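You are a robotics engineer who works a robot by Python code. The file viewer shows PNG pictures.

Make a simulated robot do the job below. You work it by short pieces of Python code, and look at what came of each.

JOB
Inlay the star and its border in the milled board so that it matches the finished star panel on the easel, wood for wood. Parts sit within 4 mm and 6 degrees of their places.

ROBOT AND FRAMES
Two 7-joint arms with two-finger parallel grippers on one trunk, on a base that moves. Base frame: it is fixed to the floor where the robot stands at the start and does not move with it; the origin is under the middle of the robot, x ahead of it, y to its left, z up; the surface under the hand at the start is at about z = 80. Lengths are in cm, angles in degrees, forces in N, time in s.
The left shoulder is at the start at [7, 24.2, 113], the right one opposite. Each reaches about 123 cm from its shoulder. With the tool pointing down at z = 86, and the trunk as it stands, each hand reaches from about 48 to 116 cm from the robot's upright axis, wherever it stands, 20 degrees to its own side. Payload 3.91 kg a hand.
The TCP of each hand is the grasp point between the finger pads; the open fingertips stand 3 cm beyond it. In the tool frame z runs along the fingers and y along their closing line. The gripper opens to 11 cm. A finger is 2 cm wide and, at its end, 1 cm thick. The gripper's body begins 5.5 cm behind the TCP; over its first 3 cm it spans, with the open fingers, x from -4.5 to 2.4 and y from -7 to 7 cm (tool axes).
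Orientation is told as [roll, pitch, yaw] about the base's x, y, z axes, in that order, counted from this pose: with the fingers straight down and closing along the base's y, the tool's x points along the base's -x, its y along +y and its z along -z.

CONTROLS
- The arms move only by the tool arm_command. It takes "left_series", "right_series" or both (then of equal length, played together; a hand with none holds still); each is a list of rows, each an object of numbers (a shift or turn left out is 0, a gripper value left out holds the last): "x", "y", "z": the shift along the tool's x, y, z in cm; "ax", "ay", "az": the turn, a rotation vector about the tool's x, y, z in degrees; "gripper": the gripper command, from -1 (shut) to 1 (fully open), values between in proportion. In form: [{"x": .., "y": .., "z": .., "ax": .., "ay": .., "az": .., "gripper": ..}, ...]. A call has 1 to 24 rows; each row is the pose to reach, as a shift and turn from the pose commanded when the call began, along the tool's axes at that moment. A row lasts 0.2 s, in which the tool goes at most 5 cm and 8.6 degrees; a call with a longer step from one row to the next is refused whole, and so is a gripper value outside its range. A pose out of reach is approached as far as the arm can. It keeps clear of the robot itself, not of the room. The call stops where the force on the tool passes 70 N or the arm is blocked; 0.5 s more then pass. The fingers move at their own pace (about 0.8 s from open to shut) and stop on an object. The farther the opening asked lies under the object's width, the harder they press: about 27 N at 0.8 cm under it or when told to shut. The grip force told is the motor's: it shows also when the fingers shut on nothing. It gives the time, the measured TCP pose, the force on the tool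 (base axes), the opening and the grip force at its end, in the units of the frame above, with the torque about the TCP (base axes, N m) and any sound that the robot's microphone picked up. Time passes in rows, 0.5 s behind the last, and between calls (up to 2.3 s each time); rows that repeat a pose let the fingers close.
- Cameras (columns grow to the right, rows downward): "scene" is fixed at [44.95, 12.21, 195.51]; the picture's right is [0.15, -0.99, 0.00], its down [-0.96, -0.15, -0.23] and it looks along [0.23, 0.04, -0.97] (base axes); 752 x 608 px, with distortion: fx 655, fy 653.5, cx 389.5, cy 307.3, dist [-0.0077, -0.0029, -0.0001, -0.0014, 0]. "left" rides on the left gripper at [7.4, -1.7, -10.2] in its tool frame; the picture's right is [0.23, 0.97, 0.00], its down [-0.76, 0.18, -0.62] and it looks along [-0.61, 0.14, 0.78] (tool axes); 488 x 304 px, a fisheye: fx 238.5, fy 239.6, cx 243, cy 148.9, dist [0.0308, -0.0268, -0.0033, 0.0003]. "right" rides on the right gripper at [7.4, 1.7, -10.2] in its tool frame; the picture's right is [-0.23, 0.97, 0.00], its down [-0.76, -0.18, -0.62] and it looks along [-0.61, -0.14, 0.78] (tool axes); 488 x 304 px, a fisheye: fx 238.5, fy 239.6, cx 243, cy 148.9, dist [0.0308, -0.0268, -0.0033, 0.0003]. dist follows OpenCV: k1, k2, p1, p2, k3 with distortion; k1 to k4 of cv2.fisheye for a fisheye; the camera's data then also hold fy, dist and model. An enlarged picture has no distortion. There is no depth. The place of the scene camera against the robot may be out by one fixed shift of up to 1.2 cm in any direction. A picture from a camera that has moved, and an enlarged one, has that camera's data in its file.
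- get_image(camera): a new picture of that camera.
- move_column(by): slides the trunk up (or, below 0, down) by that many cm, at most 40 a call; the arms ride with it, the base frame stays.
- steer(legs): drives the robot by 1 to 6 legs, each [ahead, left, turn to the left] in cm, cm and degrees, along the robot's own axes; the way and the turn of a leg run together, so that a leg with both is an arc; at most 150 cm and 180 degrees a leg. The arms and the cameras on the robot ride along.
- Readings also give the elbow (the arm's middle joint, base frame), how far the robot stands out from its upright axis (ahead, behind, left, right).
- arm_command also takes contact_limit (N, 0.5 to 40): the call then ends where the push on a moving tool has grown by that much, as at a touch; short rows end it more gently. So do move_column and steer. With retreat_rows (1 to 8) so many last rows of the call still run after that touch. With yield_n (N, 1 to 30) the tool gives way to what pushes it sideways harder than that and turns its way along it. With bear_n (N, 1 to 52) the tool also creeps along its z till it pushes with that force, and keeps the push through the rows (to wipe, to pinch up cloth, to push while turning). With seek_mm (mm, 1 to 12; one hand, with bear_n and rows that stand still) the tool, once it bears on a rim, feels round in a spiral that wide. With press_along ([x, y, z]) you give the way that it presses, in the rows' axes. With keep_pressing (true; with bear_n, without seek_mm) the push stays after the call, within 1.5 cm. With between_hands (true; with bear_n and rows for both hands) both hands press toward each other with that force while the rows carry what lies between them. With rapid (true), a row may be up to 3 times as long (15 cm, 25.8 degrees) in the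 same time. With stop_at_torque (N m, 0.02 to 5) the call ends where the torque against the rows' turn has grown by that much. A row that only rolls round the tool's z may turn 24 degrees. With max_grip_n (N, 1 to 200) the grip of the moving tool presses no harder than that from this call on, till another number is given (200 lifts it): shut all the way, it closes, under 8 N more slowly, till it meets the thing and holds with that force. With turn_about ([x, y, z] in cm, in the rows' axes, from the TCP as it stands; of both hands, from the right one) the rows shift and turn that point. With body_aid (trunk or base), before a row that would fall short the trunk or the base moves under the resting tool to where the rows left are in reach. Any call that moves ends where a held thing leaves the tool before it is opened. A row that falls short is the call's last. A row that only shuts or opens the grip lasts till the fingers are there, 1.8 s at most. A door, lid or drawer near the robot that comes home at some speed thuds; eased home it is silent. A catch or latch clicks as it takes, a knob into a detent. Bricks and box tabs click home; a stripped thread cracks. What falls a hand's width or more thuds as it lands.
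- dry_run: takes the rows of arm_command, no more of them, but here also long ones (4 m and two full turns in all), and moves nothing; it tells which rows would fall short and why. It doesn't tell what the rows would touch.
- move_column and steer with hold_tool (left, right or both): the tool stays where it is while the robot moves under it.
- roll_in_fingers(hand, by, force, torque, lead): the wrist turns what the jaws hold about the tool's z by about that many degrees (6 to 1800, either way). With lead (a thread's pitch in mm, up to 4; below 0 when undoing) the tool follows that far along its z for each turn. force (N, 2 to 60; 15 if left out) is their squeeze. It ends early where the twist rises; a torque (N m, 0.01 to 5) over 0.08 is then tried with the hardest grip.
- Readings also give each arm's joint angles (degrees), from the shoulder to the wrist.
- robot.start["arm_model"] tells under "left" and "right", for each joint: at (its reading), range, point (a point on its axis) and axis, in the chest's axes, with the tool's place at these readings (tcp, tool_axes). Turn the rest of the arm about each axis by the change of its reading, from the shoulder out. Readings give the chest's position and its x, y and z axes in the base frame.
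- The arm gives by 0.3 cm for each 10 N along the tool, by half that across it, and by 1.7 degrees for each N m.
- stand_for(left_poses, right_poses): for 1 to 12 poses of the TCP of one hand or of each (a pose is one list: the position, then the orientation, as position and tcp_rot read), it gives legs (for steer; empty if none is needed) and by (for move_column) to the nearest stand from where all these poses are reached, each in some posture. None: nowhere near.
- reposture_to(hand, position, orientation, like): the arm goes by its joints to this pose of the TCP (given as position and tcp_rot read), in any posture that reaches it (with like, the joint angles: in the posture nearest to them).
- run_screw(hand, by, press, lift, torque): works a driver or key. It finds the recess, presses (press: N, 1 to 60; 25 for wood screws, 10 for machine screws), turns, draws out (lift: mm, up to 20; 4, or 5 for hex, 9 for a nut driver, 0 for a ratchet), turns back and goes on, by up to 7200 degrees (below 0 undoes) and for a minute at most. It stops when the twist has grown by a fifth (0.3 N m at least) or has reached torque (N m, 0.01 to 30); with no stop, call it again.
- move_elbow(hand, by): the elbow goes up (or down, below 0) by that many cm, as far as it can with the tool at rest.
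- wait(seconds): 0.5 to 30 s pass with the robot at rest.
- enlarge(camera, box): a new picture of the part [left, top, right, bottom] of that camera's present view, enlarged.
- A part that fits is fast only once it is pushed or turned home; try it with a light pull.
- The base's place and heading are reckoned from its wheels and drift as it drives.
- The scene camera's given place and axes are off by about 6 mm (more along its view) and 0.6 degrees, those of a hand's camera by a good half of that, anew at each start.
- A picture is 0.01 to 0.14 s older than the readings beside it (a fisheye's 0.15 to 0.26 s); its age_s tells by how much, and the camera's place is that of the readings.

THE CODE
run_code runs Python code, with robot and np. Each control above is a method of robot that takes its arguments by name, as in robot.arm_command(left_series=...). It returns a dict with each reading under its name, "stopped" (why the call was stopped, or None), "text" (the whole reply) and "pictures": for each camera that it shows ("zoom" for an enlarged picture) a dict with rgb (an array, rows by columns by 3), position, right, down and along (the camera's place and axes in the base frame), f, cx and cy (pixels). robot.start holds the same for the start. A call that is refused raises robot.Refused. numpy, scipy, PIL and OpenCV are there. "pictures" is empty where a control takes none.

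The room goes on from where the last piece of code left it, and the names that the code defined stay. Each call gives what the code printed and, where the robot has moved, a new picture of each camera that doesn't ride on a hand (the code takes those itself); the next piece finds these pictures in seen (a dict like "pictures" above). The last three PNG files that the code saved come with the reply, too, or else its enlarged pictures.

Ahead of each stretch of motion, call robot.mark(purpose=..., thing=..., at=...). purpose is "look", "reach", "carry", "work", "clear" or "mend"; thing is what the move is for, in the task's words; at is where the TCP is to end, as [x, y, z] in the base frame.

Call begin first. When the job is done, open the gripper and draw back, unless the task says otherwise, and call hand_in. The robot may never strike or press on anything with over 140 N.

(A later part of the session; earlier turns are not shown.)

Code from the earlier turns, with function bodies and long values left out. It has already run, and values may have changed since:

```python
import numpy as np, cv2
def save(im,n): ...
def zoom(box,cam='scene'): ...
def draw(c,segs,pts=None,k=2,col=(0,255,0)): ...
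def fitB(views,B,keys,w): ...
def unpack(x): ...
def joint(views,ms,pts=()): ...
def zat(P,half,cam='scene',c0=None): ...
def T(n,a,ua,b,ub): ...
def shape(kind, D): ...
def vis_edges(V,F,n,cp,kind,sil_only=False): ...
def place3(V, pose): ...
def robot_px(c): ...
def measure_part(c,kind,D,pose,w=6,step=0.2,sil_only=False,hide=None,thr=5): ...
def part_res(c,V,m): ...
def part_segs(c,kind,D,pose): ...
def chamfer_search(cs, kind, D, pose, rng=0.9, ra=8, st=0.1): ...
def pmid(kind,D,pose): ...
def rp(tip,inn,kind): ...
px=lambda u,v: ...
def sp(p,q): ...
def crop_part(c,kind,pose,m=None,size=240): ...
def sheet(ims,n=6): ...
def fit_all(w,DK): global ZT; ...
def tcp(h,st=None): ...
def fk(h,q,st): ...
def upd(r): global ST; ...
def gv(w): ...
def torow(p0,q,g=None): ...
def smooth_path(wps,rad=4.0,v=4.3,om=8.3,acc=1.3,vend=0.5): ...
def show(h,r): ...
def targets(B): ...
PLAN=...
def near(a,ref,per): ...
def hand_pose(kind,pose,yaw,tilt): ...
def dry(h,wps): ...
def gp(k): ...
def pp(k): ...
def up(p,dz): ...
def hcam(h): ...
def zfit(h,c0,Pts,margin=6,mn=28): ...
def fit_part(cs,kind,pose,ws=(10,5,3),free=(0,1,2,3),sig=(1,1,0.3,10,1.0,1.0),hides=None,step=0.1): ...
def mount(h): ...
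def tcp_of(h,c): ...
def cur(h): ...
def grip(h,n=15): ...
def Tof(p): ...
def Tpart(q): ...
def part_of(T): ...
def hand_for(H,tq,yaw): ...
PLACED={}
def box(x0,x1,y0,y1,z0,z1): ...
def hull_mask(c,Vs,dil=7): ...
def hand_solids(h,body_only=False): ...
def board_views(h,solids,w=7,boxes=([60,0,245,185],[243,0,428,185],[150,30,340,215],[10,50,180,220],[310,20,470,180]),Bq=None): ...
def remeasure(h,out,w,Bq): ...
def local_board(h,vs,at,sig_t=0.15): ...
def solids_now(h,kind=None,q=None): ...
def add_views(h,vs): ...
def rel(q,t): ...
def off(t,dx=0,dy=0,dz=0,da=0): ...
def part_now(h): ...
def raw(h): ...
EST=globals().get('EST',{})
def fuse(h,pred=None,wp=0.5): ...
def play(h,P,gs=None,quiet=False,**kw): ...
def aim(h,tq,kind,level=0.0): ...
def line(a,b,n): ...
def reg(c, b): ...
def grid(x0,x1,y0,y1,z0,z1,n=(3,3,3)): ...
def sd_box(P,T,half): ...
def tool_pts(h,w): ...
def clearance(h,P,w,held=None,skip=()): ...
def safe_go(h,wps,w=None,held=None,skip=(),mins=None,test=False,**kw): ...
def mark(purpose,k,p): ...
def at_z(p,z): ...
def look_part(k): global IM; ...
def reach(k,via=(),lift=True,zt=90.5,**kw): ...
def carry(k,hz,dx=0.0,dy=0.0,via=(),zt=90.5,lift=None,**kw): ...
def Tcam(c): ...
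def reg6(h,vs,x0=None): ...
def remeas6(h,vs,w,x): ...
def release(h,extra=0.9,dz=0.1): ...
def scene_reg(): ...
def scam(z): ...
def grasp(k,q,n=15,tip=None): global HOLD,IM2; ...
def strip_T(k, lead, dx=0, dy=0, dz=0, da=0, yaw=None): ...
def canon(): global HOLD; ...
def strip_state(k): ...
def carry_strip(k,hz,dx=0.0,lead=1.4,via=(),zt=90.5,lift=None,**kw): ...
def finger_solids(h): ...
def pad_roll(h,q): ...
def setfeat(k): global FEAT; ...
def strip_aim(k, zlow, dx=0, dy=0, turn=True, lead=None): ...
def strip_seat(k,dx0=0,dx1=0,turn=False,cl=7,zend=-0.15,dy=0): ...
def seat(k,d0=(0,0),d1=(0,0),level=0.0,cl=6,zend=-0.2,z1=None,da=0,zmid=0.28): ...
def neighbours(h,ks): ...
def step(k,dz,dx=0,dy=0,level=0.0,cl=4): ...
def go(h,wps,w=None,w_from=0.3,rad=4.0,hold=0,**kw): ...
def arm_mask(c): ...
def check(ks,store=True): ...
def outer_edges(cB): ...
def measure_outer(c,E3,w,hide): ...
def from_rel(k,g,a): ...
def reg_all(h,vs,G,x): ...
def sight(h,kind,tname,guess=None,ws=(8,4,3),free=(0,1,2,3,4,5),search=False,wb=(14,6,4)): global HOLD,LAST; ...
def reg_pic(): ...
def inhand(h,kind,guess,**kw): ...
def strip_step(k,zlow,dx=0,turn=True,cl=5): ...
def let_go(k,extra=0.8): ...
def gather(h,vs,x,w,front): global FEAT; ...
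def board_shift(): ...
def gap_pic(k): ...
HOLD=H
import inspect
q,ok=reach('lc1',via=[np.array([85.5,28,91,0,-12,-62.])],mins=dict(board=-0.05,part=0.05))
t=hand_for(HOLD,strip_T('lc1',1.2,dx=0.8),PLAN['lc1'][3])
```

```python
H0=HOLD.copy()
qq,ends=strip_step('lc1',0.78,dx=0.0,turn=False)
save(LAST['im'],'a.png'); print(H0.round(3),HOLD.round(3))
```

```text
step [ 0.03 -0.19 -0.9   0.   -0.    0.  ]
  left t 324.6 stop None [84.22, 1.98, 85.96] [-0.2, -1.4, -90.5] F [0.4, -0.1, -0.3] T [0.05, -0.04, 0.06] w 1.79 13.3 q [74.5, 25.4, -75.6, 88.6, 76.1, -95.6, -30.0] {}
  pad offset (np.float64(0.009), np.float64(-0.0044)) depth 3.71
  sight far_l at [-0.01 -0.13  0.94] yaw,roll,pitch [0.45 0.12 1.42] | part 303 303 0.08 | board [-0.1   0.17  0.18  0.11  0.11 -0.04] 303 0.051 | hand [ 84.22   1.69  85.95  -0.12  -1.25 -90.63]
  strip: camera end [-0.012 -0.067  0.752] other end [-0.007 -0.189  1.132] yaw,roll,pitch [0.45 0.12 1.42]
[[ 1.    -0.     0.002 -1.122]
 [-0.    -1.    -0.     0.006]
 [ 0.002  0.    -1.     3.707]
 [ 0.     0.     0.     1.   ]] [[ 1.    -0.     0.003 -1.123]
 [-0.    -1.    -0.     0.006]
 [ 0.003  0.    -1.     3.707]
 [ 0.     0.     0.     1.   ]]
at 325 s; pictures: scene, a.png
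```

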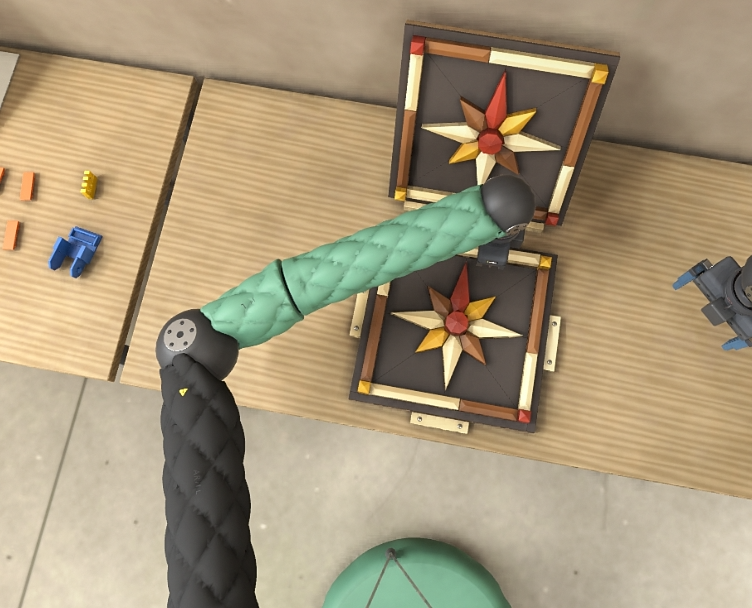

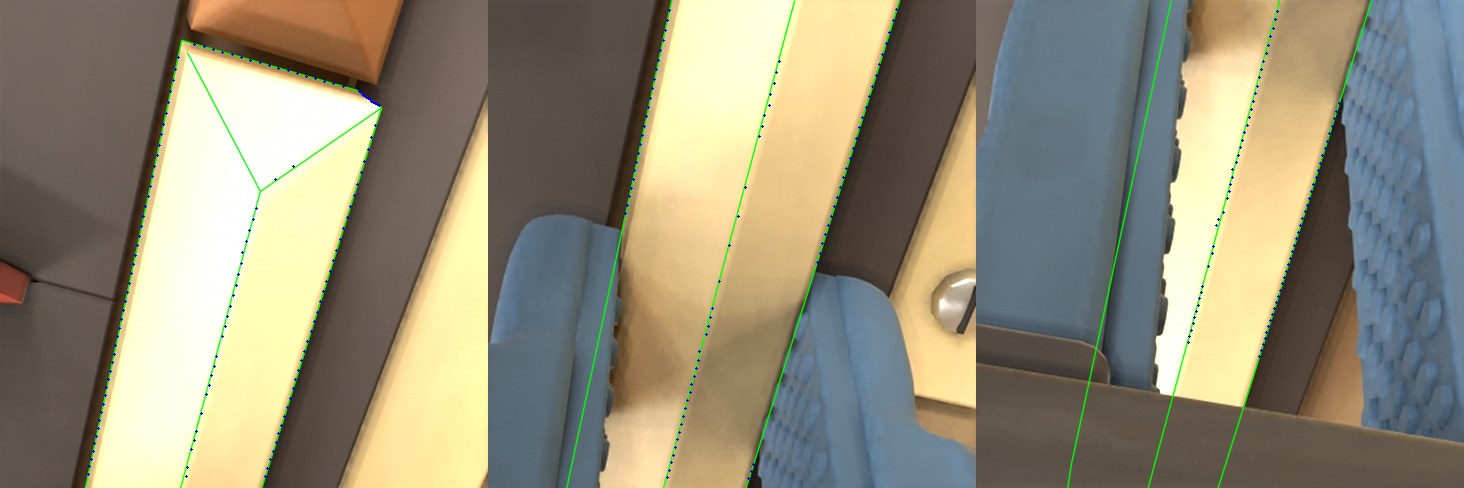

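```python
qq,ends=strip_seat('lc1',0.02,0.02,turn=True)
save(LAST['im'],'a.png')
```

```text
strip: camera end [-0.012 -0.067  0.752] other end [-0.007 -0.189  1.132] yaw,roll,pitch [0.45 0.12 1.42]
  seat [-0.12  0.03  0.    0.    0.   -0.45]
  left t 326.6 stop None [84.31, 1.87, 85.08] [-0.1, 0.2, -91.1] F [1.2, -0.2, 2.7] T [0.03, -0.05, 0.01] w 1.79 13.1 q [75.3, 25.2, -77.3, 88.5, 76.1, -95.6, -30.0] {}
  pad offset (np.float64(0.033), np.float64(-0.0018)) depth 3.76
  sight far_l at [-0.03  0.02 -0.01] yaw,roll,pitch [-0.08  0.14 -0.02] | part 299 289 0.09 | board [-0.03  0.08  0.22  0.13  0.06 -0.02] 283 0.047 | hand [ 84.08   1.67  85.07  -0.14   0.22 -91.11]
  strip: camera end [-0.029  0.008 -0.009] other end [-0.028  0.03  -0.014] yaw,roll,pitch [-0.08  0.14 -0.02]
at 327 s; pictures: scene, a.png
```

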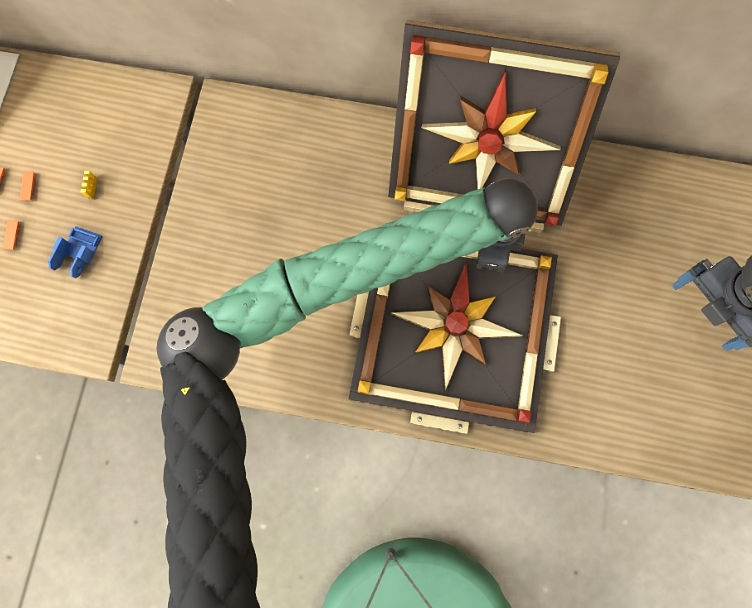

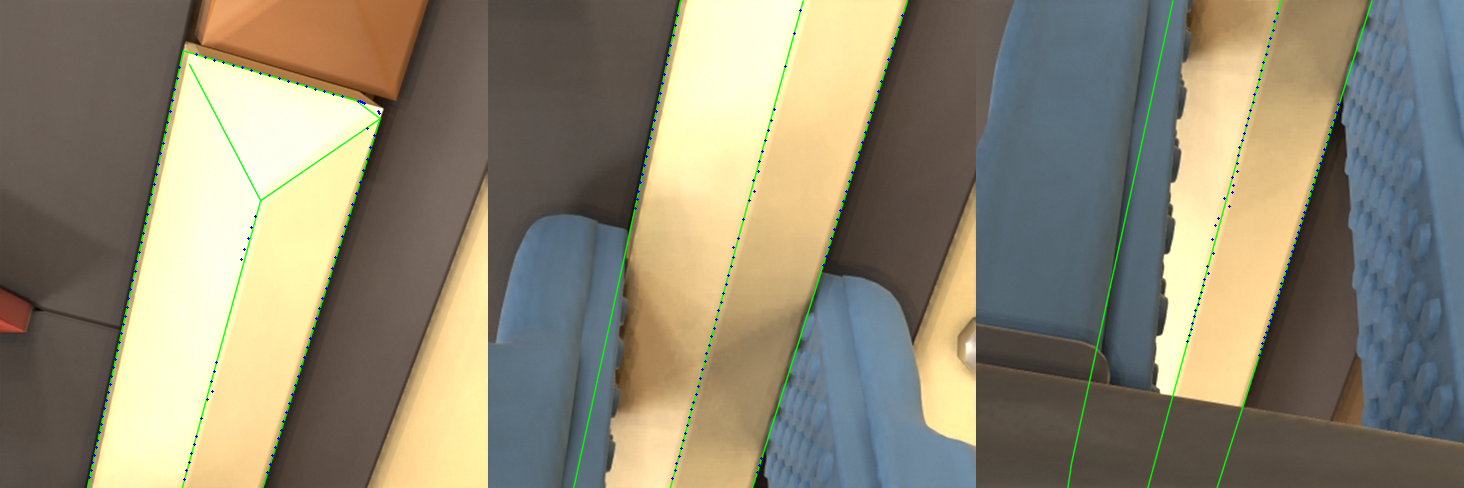

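```python
let_go('lc1',0.7)
a=EST['left'].copy()
park=np.array([72,38,97,0,0,-50.])
wps=[at_z(a,92),np.array([79,10,96,0,0,-82.]),park]
print(safe_go('left',wps,w=8,mins=dict(board=-0.05,part=0.05),test=True))
print(dry('left',wps))
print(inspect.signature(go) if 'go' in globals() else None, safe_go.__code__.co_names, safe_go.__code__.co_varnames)
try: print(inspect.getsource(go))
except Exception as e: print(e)
```

```text
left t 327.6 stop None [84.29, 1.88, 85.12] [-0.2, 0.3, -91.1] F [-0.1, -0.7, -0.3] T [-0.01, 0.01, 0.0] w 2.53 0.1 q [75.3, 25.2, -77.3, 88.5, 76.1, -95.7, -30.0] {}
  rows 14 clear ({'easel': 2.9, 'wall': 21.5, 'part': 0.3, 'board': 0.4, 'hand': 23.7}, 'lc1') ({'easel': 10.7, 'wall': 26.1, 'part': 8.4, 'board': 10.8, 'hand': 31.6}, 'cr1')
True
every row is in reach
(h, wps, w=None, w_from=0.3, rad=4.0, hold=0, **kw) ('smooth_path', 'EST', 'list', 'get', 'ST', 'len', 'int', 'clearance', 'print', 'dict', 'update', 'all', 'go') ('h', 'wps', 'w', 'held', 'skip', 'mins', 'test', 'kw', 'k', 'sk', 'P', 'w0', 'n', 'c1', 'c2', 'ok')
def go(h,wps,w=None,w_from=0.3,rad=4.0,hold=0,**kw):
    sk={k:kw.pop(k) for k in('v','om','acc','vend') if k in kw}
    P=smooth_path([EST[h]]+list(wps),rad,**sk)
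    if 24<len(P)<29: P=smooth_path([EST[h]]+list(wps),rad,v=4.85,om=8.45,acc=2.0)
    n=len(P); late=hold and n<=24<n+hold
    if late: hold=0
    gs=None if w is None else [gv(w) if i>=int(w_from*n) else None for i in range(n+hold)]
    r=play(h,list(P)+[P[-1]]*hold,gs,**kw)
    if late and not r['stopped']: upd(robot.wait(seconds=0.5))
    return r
at 328 s; pictures: scene
```

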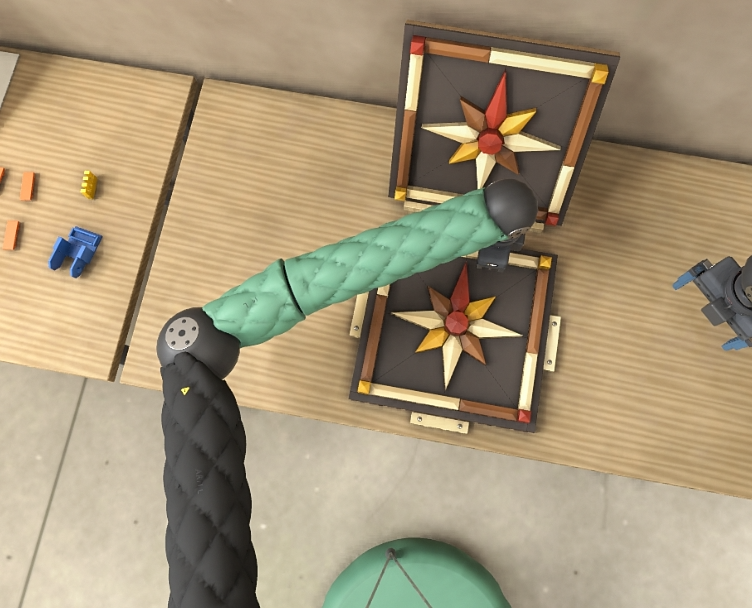

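```python
mark('clear','lc1',park)
r=safe_go('left',wps,w=10.5,w_from=0.45,mins=dict(board=-0.05,part=0.05))
ks=list(PLACED); print(len(ks))
im=check(ks)
print(board_shift())
z=zoom([340,215,580,445]); save(z['rgb'] if isinstance(z,dict) else z,'a.png')
z=zoom([380,10,630,235]); save(z['rgb'] if isinstance(z,dict) else z,'b.png')
save(im,'c.png')
```

```text
rows 14 clear ({'easel': 2.9, 'wall': 21.5, 'part': 0.3, 'board': 0.4, 'hand': 23.7}, 'lc1') ({'easel': 11.9, 'wall': 27.5, 'part': 7.9, 'board': 11.5, 'hand': 39.2}, 'cr1')
  left t 331.3 stop None [72.2, 38.31, 96.68] [-0.1, -0.1, -49.9] F [0.3, 0.1, 0.3] T [0.01, -0.01, 0.0] w 10.53 0.1 q [74.0, 62.6, -66.0, 110.2, 86.0, -101.0, -4.5] {}
21
rb2 NW [-0.15  0.07] 0.04 165 0.05
rb1 SE [ 0.09 -0.02] -0.03 181 0.09
ry2 NE [0.01 0.02] 0.0 112 0.02
rc3 E [0.09 0.02] -0.14 240 0.03
lb2 right_l [ 0.09 -0.05] -0.02 446 0.03
cr2 NR [-0.08  0.03] -0.13 114 0.13
sc2 right_s [0.02 0.04] -0.12 301 0.09
ry1 SW [0.15 0.  ] -0.07 154 0.09
rc2 W [0.02 0.03] 0.11 255 0.08
rr N [0.06 0.03] 0.07 211 0.09
rc1 S [0.06 0.04] -0.0 162 0.09
O O [-0.1   0.04] 0.53 246 0.11
cy2 FR [ 0.02 -0.02] -0.19 115 0.04
cr1 FL [ 0.   -0.06] 0.34 97 0.07
cy1 NL [-0.07 -0.02] 0.25 90 0.05
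sc1 left_s [ 0.03 -0.02] 0.08 290 0.09
lb1 left_l [ 0.13 -0.01] 0.05 409 0.11
lc2 near_l [0.06 0.01] 0.09 480 0.1
sb2 near_s [-0.11  0.07] 0.0 305 0.09
sb1 far_s [ 0.03 -0.04] 0.11 325 0.04
lc1 far_l [0.07 0.03] 0.0 568 0.05
board shift [-0.001  0.001] 310
None
at 331 s; pictures: scene, a.png, b.png, c.png
```

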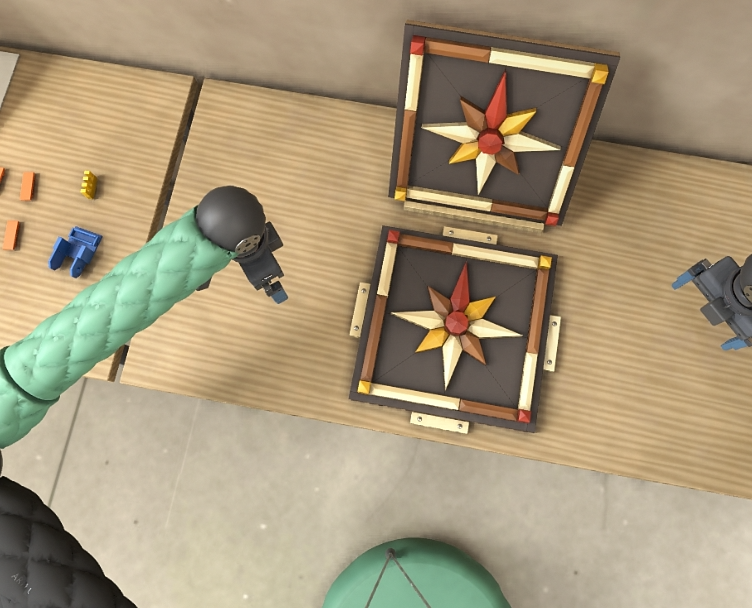

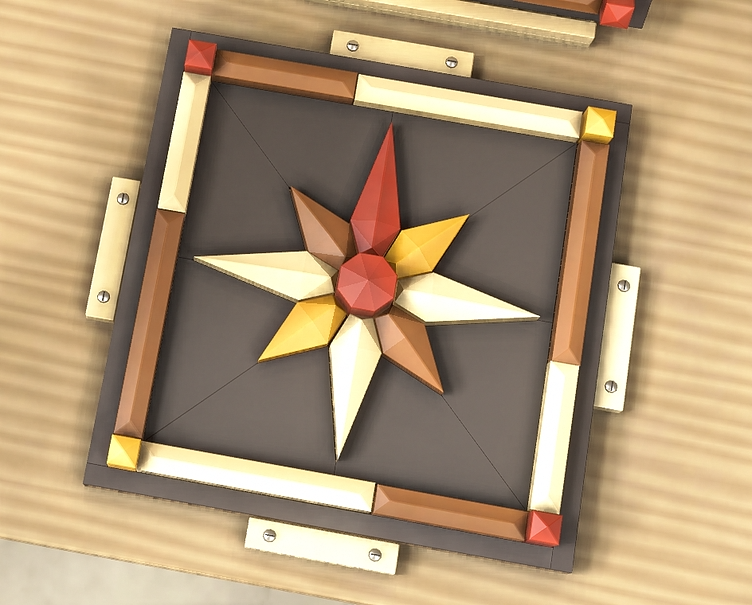

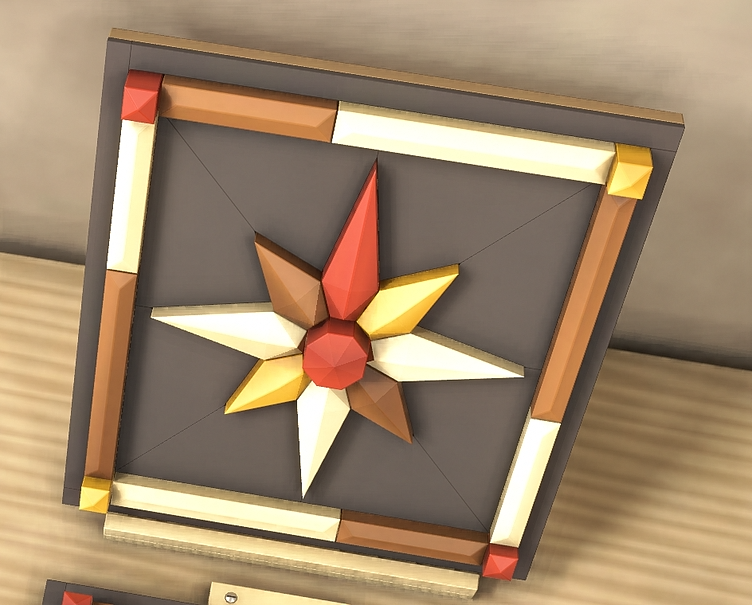

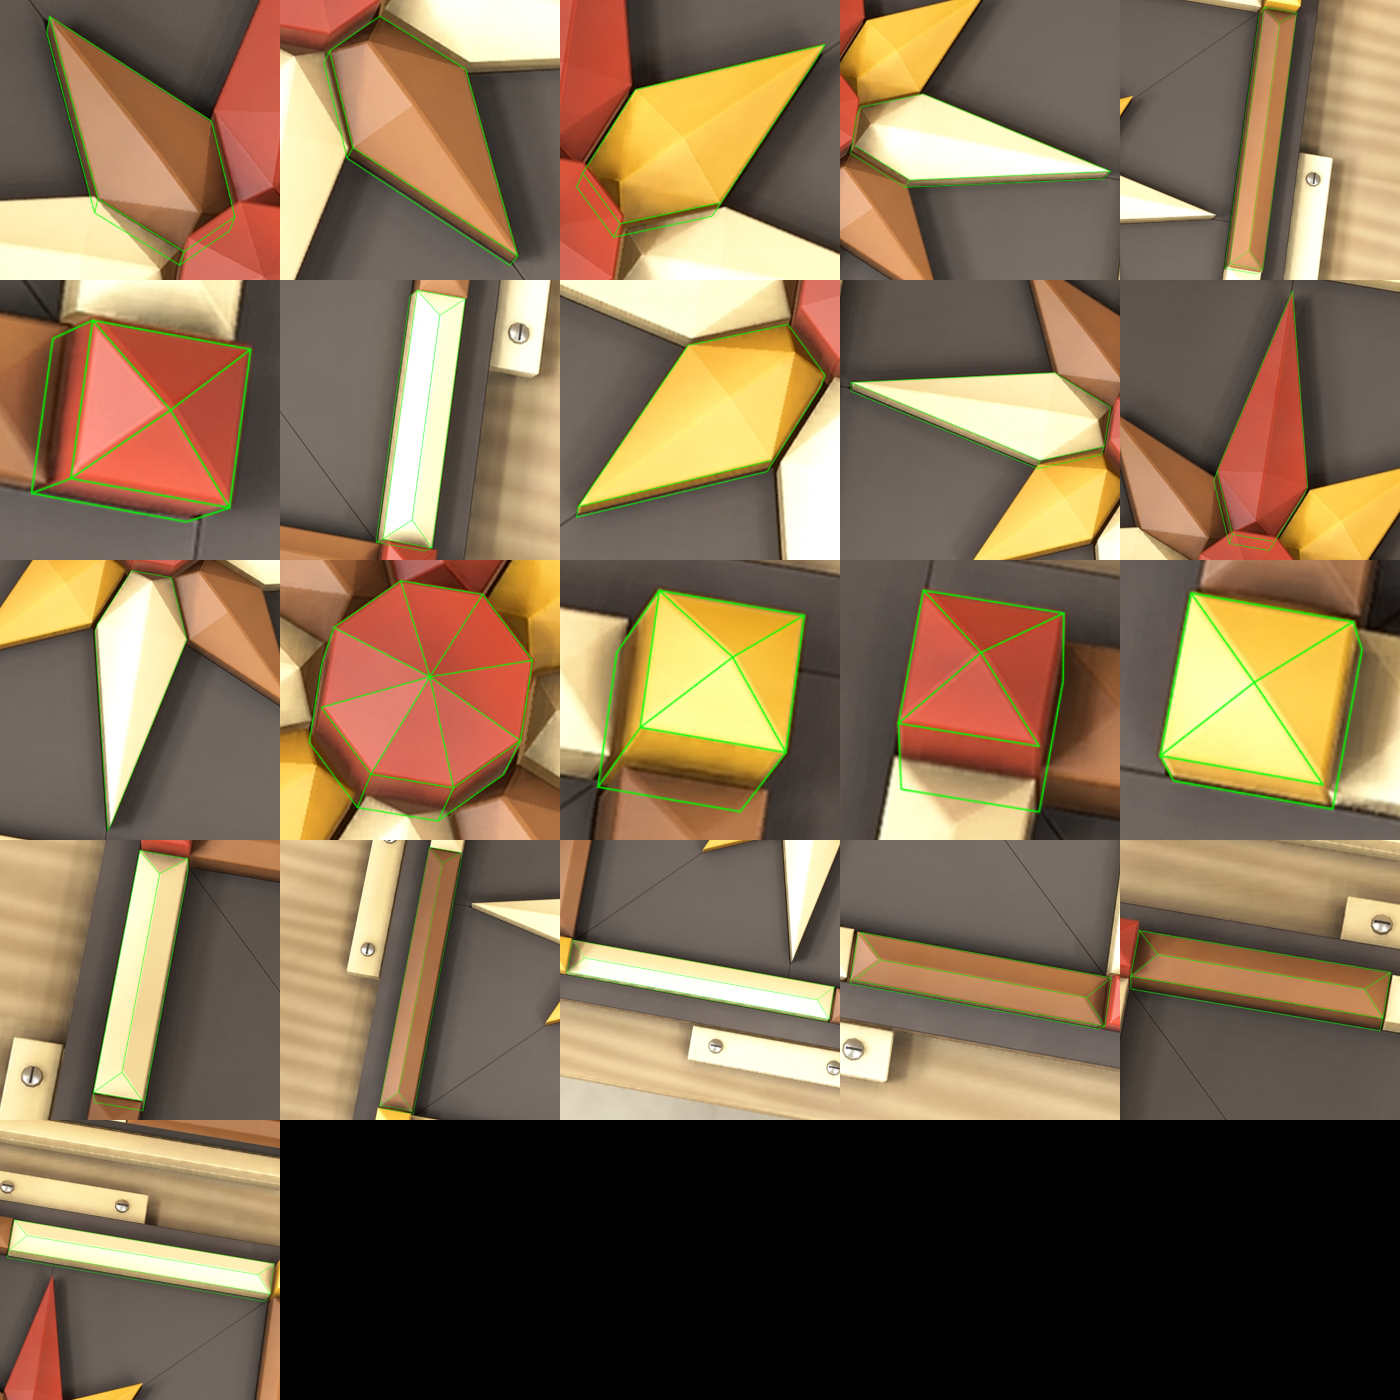

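Request:
hand_in()

```text
Handed in.
```

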